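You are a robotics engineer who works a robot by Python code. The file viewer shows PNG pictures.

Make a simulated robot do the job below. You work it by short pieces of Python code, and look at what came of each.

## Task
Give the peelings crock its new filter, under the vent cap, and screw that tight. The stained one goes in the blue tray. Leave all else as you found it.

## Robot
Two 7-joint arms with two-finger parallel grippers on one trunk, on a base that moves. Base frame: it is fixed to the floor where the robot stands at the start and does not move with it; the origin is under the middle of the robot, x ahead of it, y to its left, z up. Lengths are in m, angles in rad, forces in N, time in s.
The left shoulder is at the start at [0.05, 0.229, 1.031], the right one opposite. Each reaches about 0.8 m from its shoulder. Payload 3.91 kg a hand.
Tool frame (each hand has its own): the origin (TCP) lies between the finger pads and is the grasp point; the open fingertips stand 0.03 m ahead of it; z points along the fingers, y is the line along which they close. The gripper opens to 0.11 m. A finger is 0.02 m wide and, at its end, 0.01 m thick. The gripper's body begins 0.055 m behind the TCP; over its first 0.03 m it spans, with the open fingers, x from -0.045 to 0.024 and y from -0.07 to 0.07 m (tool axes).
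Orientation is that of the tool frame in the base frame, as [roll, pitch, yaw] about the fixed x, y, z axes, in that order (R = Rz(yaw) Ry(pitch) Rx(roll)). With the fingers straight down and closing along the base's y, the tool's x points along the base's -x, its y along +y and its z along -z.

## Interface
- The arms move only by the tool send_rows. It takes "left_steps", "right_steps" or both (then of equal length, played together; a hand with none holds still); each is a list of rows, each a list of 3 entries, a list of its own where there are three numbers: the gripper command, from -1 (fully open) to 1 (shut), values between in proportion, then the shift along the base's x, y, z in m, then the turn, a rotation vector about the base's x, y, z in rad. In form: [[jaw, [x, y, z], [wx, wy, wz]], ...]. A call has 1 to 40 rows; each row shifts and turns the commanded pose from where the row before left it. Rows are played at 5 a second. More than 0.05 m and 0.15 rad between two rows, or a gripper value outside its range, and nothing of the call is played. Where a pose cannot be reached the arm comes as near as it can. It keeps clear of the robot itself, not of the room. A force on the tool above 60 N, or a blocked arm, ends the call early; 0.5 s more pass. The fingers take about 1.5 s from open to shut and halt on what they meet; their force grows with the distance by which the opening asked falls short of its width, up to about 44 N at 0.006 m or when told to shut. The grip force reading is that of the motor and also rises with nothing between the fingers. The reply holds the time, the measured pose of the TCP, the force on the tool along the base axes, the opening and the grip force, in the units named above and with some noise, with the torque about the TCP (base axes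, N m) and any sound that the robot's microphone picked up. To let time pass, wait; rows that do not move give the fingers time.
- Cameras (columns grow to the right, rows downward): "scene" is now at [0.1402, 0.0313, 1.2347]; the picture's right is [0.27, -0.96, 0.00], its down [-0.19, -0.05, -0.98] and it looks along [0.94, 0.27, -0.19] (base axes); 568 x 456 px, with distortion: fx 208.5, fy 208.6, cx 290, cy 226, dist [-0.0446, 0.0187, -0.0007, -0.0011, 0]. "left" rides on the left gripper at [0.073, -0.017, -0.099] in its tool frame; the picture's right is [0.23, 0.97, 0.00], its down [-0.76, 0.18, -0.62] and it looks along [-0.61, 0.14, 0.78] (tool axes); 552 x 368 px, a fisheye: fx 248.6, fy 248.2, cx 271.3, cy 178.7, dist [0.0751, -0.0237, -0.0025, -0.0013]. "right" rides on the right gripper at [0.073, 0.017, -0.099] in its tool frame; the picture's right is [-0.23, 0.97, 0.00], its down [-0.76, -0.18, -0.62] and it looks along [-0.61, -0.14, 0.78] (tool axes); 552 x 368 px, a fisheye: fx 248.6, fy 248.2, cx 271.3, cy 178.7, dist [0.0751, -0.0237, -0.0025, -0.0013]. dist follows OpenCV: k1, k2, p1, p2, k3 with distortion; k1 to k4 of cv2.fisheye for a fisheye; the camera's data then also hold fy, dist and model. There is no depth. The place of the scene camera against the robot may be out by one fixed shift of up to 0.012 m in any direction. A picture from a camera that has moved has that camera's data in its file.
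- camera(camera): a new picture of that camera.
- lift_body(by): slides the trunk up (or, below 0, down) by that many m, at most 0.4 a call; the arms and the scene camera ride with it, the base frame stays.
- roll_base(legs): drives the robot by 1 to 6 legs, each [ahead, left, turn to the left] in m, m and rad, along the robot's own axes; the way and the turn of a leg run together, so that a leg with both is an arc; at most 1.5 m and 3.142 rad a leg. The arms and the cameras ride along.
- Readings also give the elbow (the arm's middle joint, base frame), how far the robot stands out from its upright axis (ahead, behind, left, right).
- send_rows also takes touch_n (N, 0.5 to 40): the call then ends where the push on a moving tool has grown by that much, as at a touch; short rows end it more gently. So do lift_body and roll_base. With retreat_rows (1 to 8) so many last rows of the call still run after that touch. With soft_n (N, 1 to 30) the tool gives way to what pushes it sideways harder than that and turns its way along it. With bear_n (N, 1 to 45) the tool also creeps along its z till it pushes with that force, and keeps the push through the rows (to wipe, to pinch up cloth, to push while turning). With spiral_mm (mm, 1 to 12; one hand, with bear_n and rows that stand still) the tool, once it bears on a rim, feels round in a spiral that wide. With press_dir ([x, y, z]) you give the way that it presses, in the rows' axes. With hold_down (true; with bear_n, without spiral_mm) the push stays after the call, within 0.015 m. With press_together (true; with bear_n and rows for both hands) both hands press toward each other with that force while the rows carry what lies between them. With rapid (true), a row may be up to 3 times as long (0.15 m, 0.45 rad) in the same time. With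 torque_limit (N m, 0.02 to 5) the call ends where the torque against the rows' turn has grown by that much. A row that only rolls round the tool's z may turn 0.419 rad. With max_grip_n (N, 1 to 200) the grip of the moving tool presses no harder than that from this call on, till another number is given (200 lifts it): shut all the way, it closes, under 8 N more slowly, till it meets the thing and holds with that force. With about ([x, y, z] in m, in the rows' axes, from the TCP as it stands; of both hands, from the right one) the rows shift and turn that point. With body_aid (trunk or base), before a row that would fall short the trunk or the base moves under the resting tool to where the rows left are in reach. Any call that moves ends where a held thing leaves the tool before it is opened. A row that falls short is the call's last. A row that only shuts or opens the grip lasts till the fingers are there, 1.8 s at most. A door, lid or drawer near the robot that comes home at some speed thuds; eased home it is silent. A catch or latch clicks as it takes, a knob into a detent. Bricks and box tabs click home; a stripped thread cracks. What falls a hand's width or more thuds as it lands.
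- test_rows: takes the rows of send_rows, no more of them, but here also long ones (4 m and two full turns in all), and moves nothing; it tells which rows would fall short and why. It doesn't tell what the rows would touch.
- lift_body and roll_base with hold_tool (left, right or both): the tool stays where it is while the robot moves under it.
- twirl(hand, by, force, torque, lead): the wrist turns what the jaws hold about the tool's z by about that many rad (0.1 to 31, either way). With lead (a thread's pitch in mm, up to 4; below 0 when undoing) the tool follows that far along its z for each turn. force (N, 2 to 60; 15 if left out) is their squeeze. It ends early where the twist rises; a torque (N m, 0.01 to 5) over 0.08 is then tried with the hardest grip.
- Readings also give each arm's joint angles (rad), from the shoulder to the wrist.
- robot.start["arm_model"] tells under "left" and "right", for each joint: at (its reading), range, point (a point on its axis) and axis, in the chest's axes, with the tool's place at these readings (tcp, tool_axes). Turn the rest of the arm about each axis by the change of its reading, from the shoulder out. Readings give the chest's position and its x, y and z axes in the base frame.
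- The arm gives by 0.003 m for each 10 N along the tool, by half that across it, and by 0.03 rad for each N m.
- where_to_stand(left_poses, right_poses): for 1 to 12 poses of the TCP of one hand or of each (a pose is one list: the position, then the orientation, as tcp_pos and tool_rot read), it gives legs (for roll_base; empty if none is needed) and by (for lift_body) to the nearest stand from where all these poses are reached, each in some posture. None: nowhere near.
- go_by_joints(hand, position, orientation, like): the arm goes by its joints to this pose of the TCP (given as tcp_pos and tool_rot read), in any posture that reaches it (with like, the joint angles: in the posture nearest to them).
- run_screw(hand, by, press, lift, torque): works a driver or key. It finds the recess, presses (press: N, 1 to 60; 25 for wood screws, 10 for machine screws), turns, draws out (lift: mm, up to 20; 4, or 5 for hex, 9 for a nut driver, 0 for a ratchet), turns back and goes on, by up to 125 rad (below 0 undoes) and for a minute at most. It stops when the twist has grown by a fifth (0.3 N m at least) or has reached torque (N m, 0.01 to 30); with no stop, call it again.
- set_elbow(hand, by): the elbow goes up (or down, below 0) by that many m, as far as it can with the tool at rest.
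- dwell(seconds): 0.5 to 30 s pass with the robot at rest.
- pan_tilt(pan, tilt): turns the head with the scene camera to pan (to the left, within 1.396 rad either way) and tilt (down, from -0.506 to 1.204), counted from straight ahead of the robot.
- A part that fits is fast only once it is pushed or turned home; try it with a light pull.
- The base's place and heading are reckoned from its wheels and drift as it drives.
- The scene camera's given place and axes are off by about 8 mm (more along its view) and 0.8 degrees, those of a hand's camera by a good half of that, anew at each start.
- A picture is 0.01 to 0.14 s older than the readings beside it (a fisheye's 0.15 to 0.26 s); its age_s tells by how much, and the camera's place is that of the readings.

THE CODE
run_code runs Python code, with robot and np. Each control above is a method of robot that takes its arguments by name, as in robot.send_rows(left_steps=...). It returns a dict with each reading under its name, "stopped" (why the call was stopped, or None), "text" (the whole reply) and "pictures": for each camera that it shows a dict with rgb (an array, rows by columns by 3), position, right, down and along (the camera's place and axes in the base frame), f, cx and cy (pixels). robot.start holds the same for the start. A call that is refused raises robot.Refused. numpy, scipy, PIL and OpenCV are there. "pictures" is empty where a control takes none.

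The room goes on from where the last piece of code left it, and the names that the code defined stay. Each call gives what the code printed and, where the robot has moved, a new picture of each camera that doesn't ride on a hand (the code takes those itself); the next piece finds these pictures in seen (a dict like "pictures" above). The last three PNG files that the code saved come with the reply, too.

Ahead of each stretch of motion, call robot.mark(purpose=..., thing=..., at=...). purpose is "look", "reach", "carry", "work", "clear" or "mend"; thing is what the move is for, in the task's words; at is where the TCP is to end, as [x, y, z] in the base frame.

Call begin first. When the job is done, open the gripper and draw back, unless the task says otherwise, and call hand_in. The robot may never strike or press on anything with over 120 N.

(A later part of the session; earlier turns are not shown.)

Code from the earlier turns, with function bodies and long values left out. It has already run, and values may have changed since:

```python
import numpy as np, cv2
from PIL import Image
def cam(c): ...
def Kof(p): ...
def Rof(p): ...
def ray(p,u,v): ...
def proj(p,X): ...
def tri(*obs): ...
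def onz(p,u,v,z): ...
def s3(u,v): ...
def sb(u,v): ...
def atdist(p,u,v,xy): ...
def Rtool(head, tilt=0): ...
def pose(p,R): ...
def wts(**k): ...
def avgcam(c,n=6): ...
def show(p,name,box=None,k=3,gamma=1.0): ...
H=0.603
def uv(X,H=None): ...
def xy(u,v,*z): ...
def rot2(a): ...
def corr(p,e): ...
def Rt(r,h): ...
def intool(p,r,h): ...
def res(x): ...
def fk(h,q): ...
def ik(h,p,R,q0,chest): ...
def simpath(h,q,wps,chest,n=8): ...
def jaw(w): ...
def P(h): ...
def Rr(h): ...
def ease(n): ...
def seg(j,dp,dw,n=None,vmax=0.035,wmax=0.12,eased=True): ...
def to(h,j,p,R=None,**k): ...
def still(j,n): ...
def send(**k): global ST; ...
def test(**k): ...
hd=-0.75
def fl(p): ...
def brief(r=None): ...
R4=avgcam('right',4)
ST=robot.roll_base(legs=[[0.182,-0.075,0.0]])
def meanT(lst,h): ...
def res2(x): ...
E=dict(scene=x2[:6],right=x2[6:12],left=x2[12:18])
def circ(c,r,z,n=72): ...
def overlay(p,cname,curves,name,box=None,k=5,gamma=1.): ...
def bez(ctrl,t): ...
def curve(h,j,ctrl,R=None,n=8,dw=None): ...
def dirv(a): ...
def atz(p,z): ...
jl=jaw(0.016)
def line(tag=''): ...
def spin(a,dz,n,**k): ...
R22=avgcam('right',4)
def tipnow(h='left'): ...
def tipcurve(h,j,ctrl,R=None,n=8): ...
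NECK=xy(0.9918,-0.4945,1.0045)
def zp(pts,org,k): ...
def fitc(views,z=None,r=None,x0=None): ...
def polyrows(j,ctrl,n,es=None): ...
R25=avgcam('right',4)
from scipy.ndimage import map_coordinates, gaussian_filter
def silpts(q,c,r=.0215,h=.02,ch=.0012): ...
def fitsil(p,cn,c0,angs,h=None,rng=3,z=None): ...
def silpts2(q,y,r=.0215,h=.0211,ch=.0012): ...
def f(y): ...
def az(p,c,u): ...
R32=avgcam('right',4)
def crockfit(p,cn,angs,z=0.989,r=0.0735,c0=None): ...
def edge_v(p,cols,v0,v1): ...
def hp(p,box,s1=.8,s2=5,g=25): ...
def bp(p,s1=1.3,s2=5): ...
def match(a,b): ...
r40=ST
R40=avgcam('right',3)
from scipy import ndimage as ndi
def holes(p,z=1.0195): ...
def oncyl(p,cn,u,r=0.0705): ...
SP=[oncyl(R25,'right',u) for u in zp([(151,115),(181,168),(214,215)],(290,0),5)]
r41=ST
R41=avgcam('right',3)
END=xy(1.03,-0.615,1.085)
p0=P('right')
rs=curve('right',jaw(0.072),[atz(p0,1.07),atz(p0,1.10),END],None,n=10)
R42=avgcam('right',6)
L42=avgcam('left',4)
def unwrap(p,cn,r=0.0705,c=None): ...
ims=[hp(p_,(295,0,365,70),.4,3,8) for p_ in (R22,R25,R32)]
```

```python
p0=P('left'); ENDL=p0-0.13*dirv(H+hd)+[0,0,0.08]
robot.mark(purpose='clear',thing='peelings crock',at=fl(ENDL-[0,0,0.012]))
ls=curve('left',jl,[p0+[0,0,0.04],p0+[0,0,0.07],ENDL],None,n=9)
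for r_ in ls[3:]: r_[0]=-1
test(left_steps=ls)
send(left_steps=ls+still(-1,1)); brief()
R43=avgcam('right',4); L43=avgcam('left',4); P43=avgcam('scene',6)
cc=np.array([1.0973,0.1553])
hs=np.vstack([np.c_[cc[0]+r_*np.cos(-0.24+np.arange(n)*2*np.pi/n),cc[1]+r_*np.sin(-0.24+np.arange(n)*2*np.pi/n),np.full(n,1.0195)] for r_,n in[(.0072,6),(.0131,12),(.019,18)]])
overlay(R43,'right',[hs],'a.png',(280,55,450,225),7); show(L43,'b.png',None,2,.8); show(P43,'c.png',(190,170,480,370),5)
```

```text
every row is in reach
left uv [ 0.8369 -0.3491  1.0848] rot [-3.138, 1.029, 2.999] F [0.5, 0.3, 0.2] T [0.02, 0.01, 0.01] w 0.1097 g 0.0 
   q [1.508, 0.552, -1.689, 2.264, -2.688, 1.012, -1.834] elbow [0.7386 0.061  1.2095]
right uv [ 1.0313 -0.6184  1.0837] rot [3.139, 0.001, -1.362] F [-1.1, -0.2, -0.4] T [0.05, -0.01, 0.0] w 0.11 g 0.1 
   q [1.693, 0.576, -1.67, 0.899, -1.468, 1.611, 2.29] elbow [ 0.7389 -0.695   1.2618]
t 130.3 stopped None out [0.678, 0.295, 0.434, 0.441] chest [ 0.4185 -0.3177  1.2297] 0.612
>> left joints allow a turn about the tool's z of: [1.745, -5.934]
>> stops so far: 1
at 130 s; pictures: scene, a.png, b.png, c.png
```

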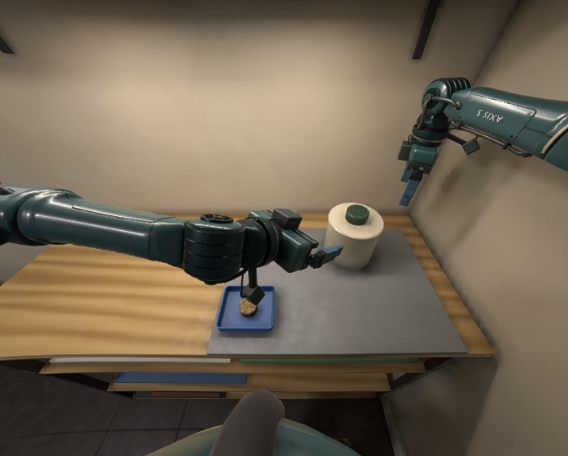

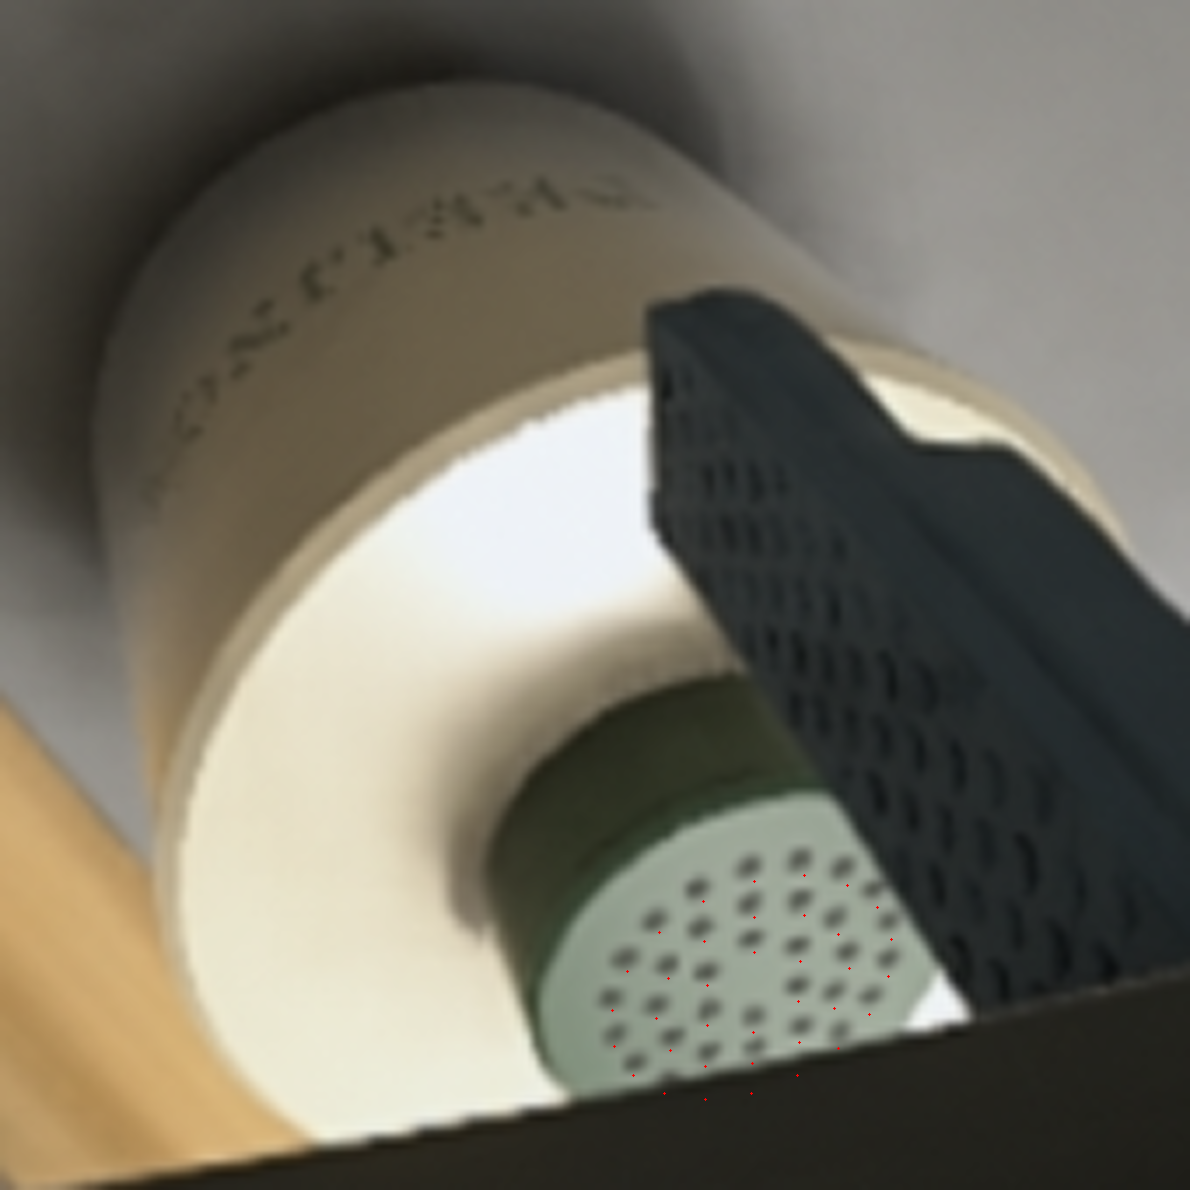

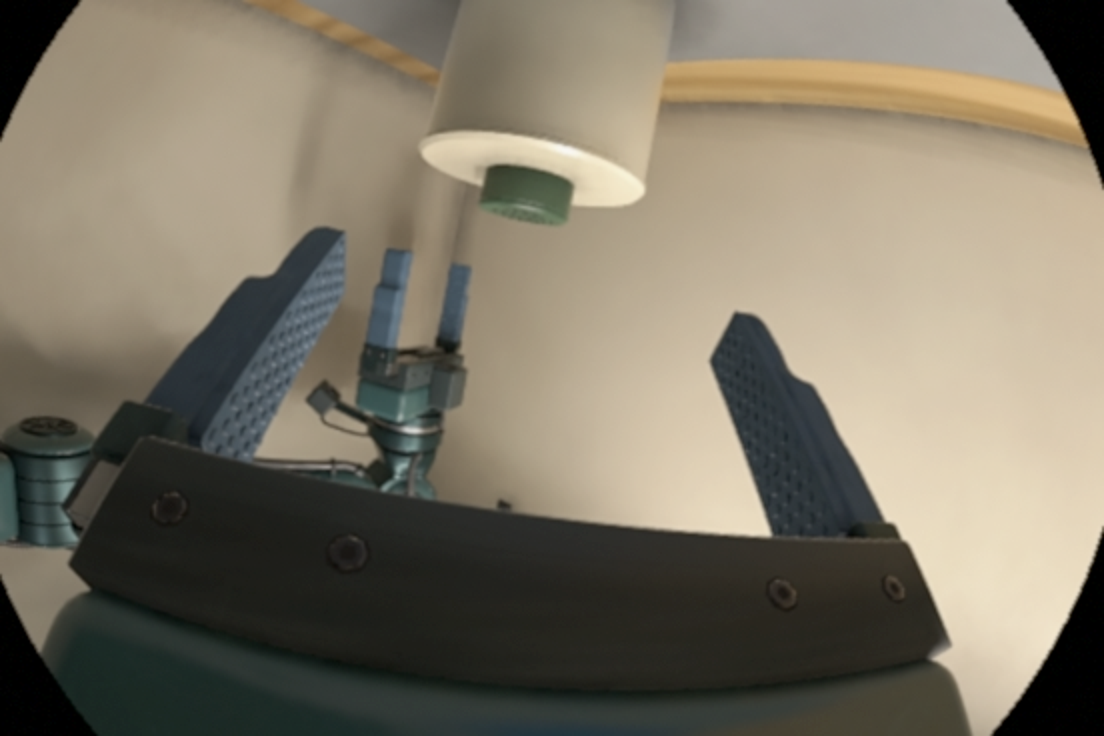

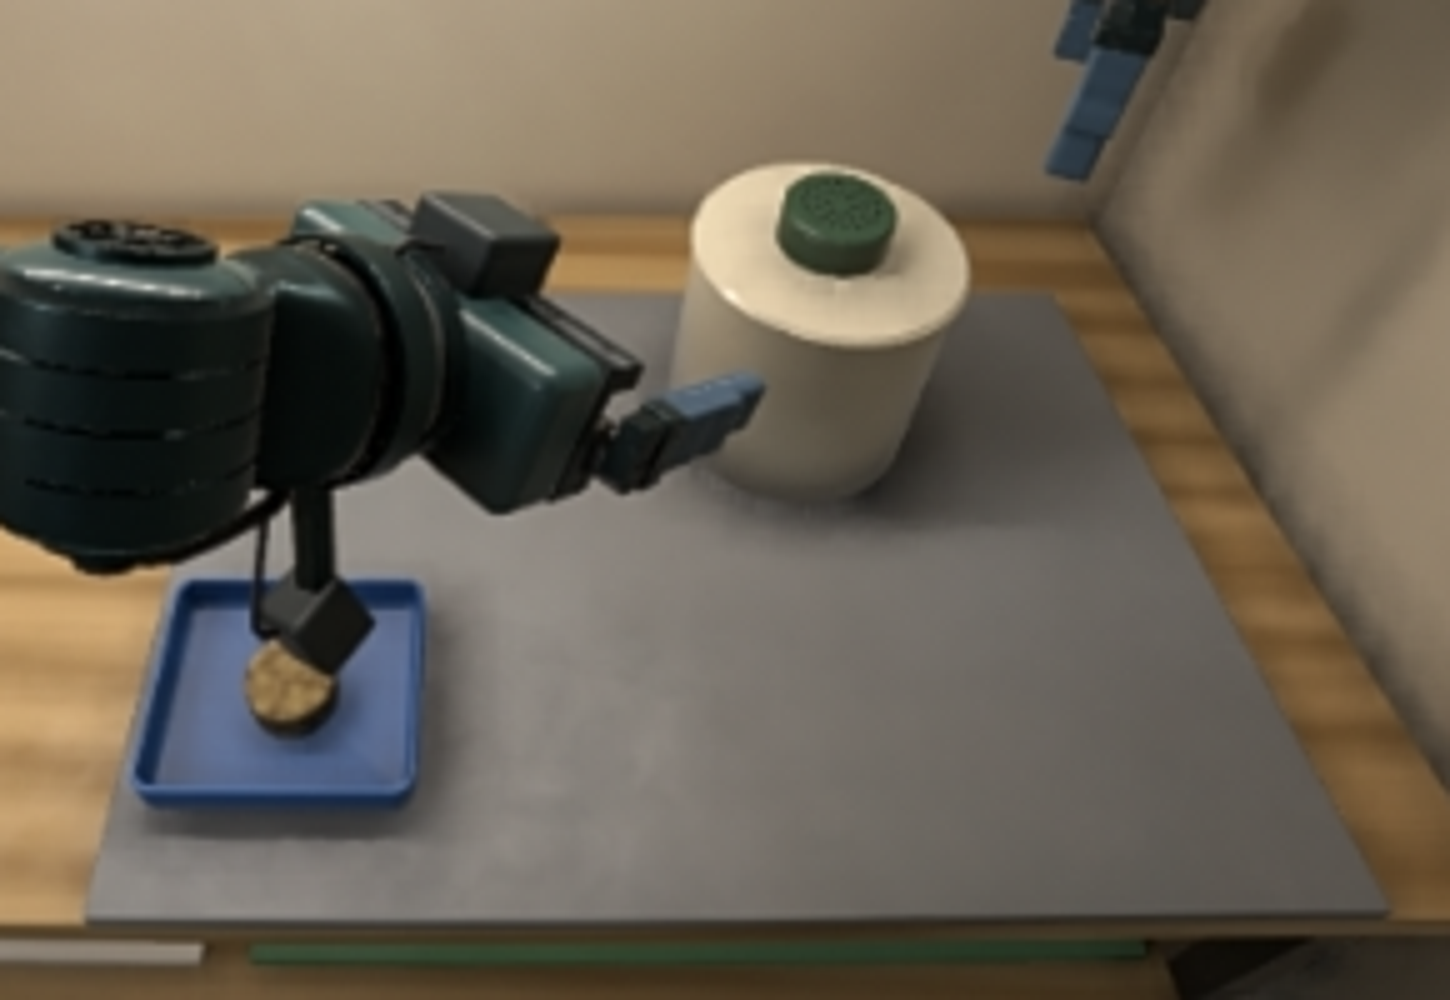

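Request:
hand_in()

```text
Handed in.
```

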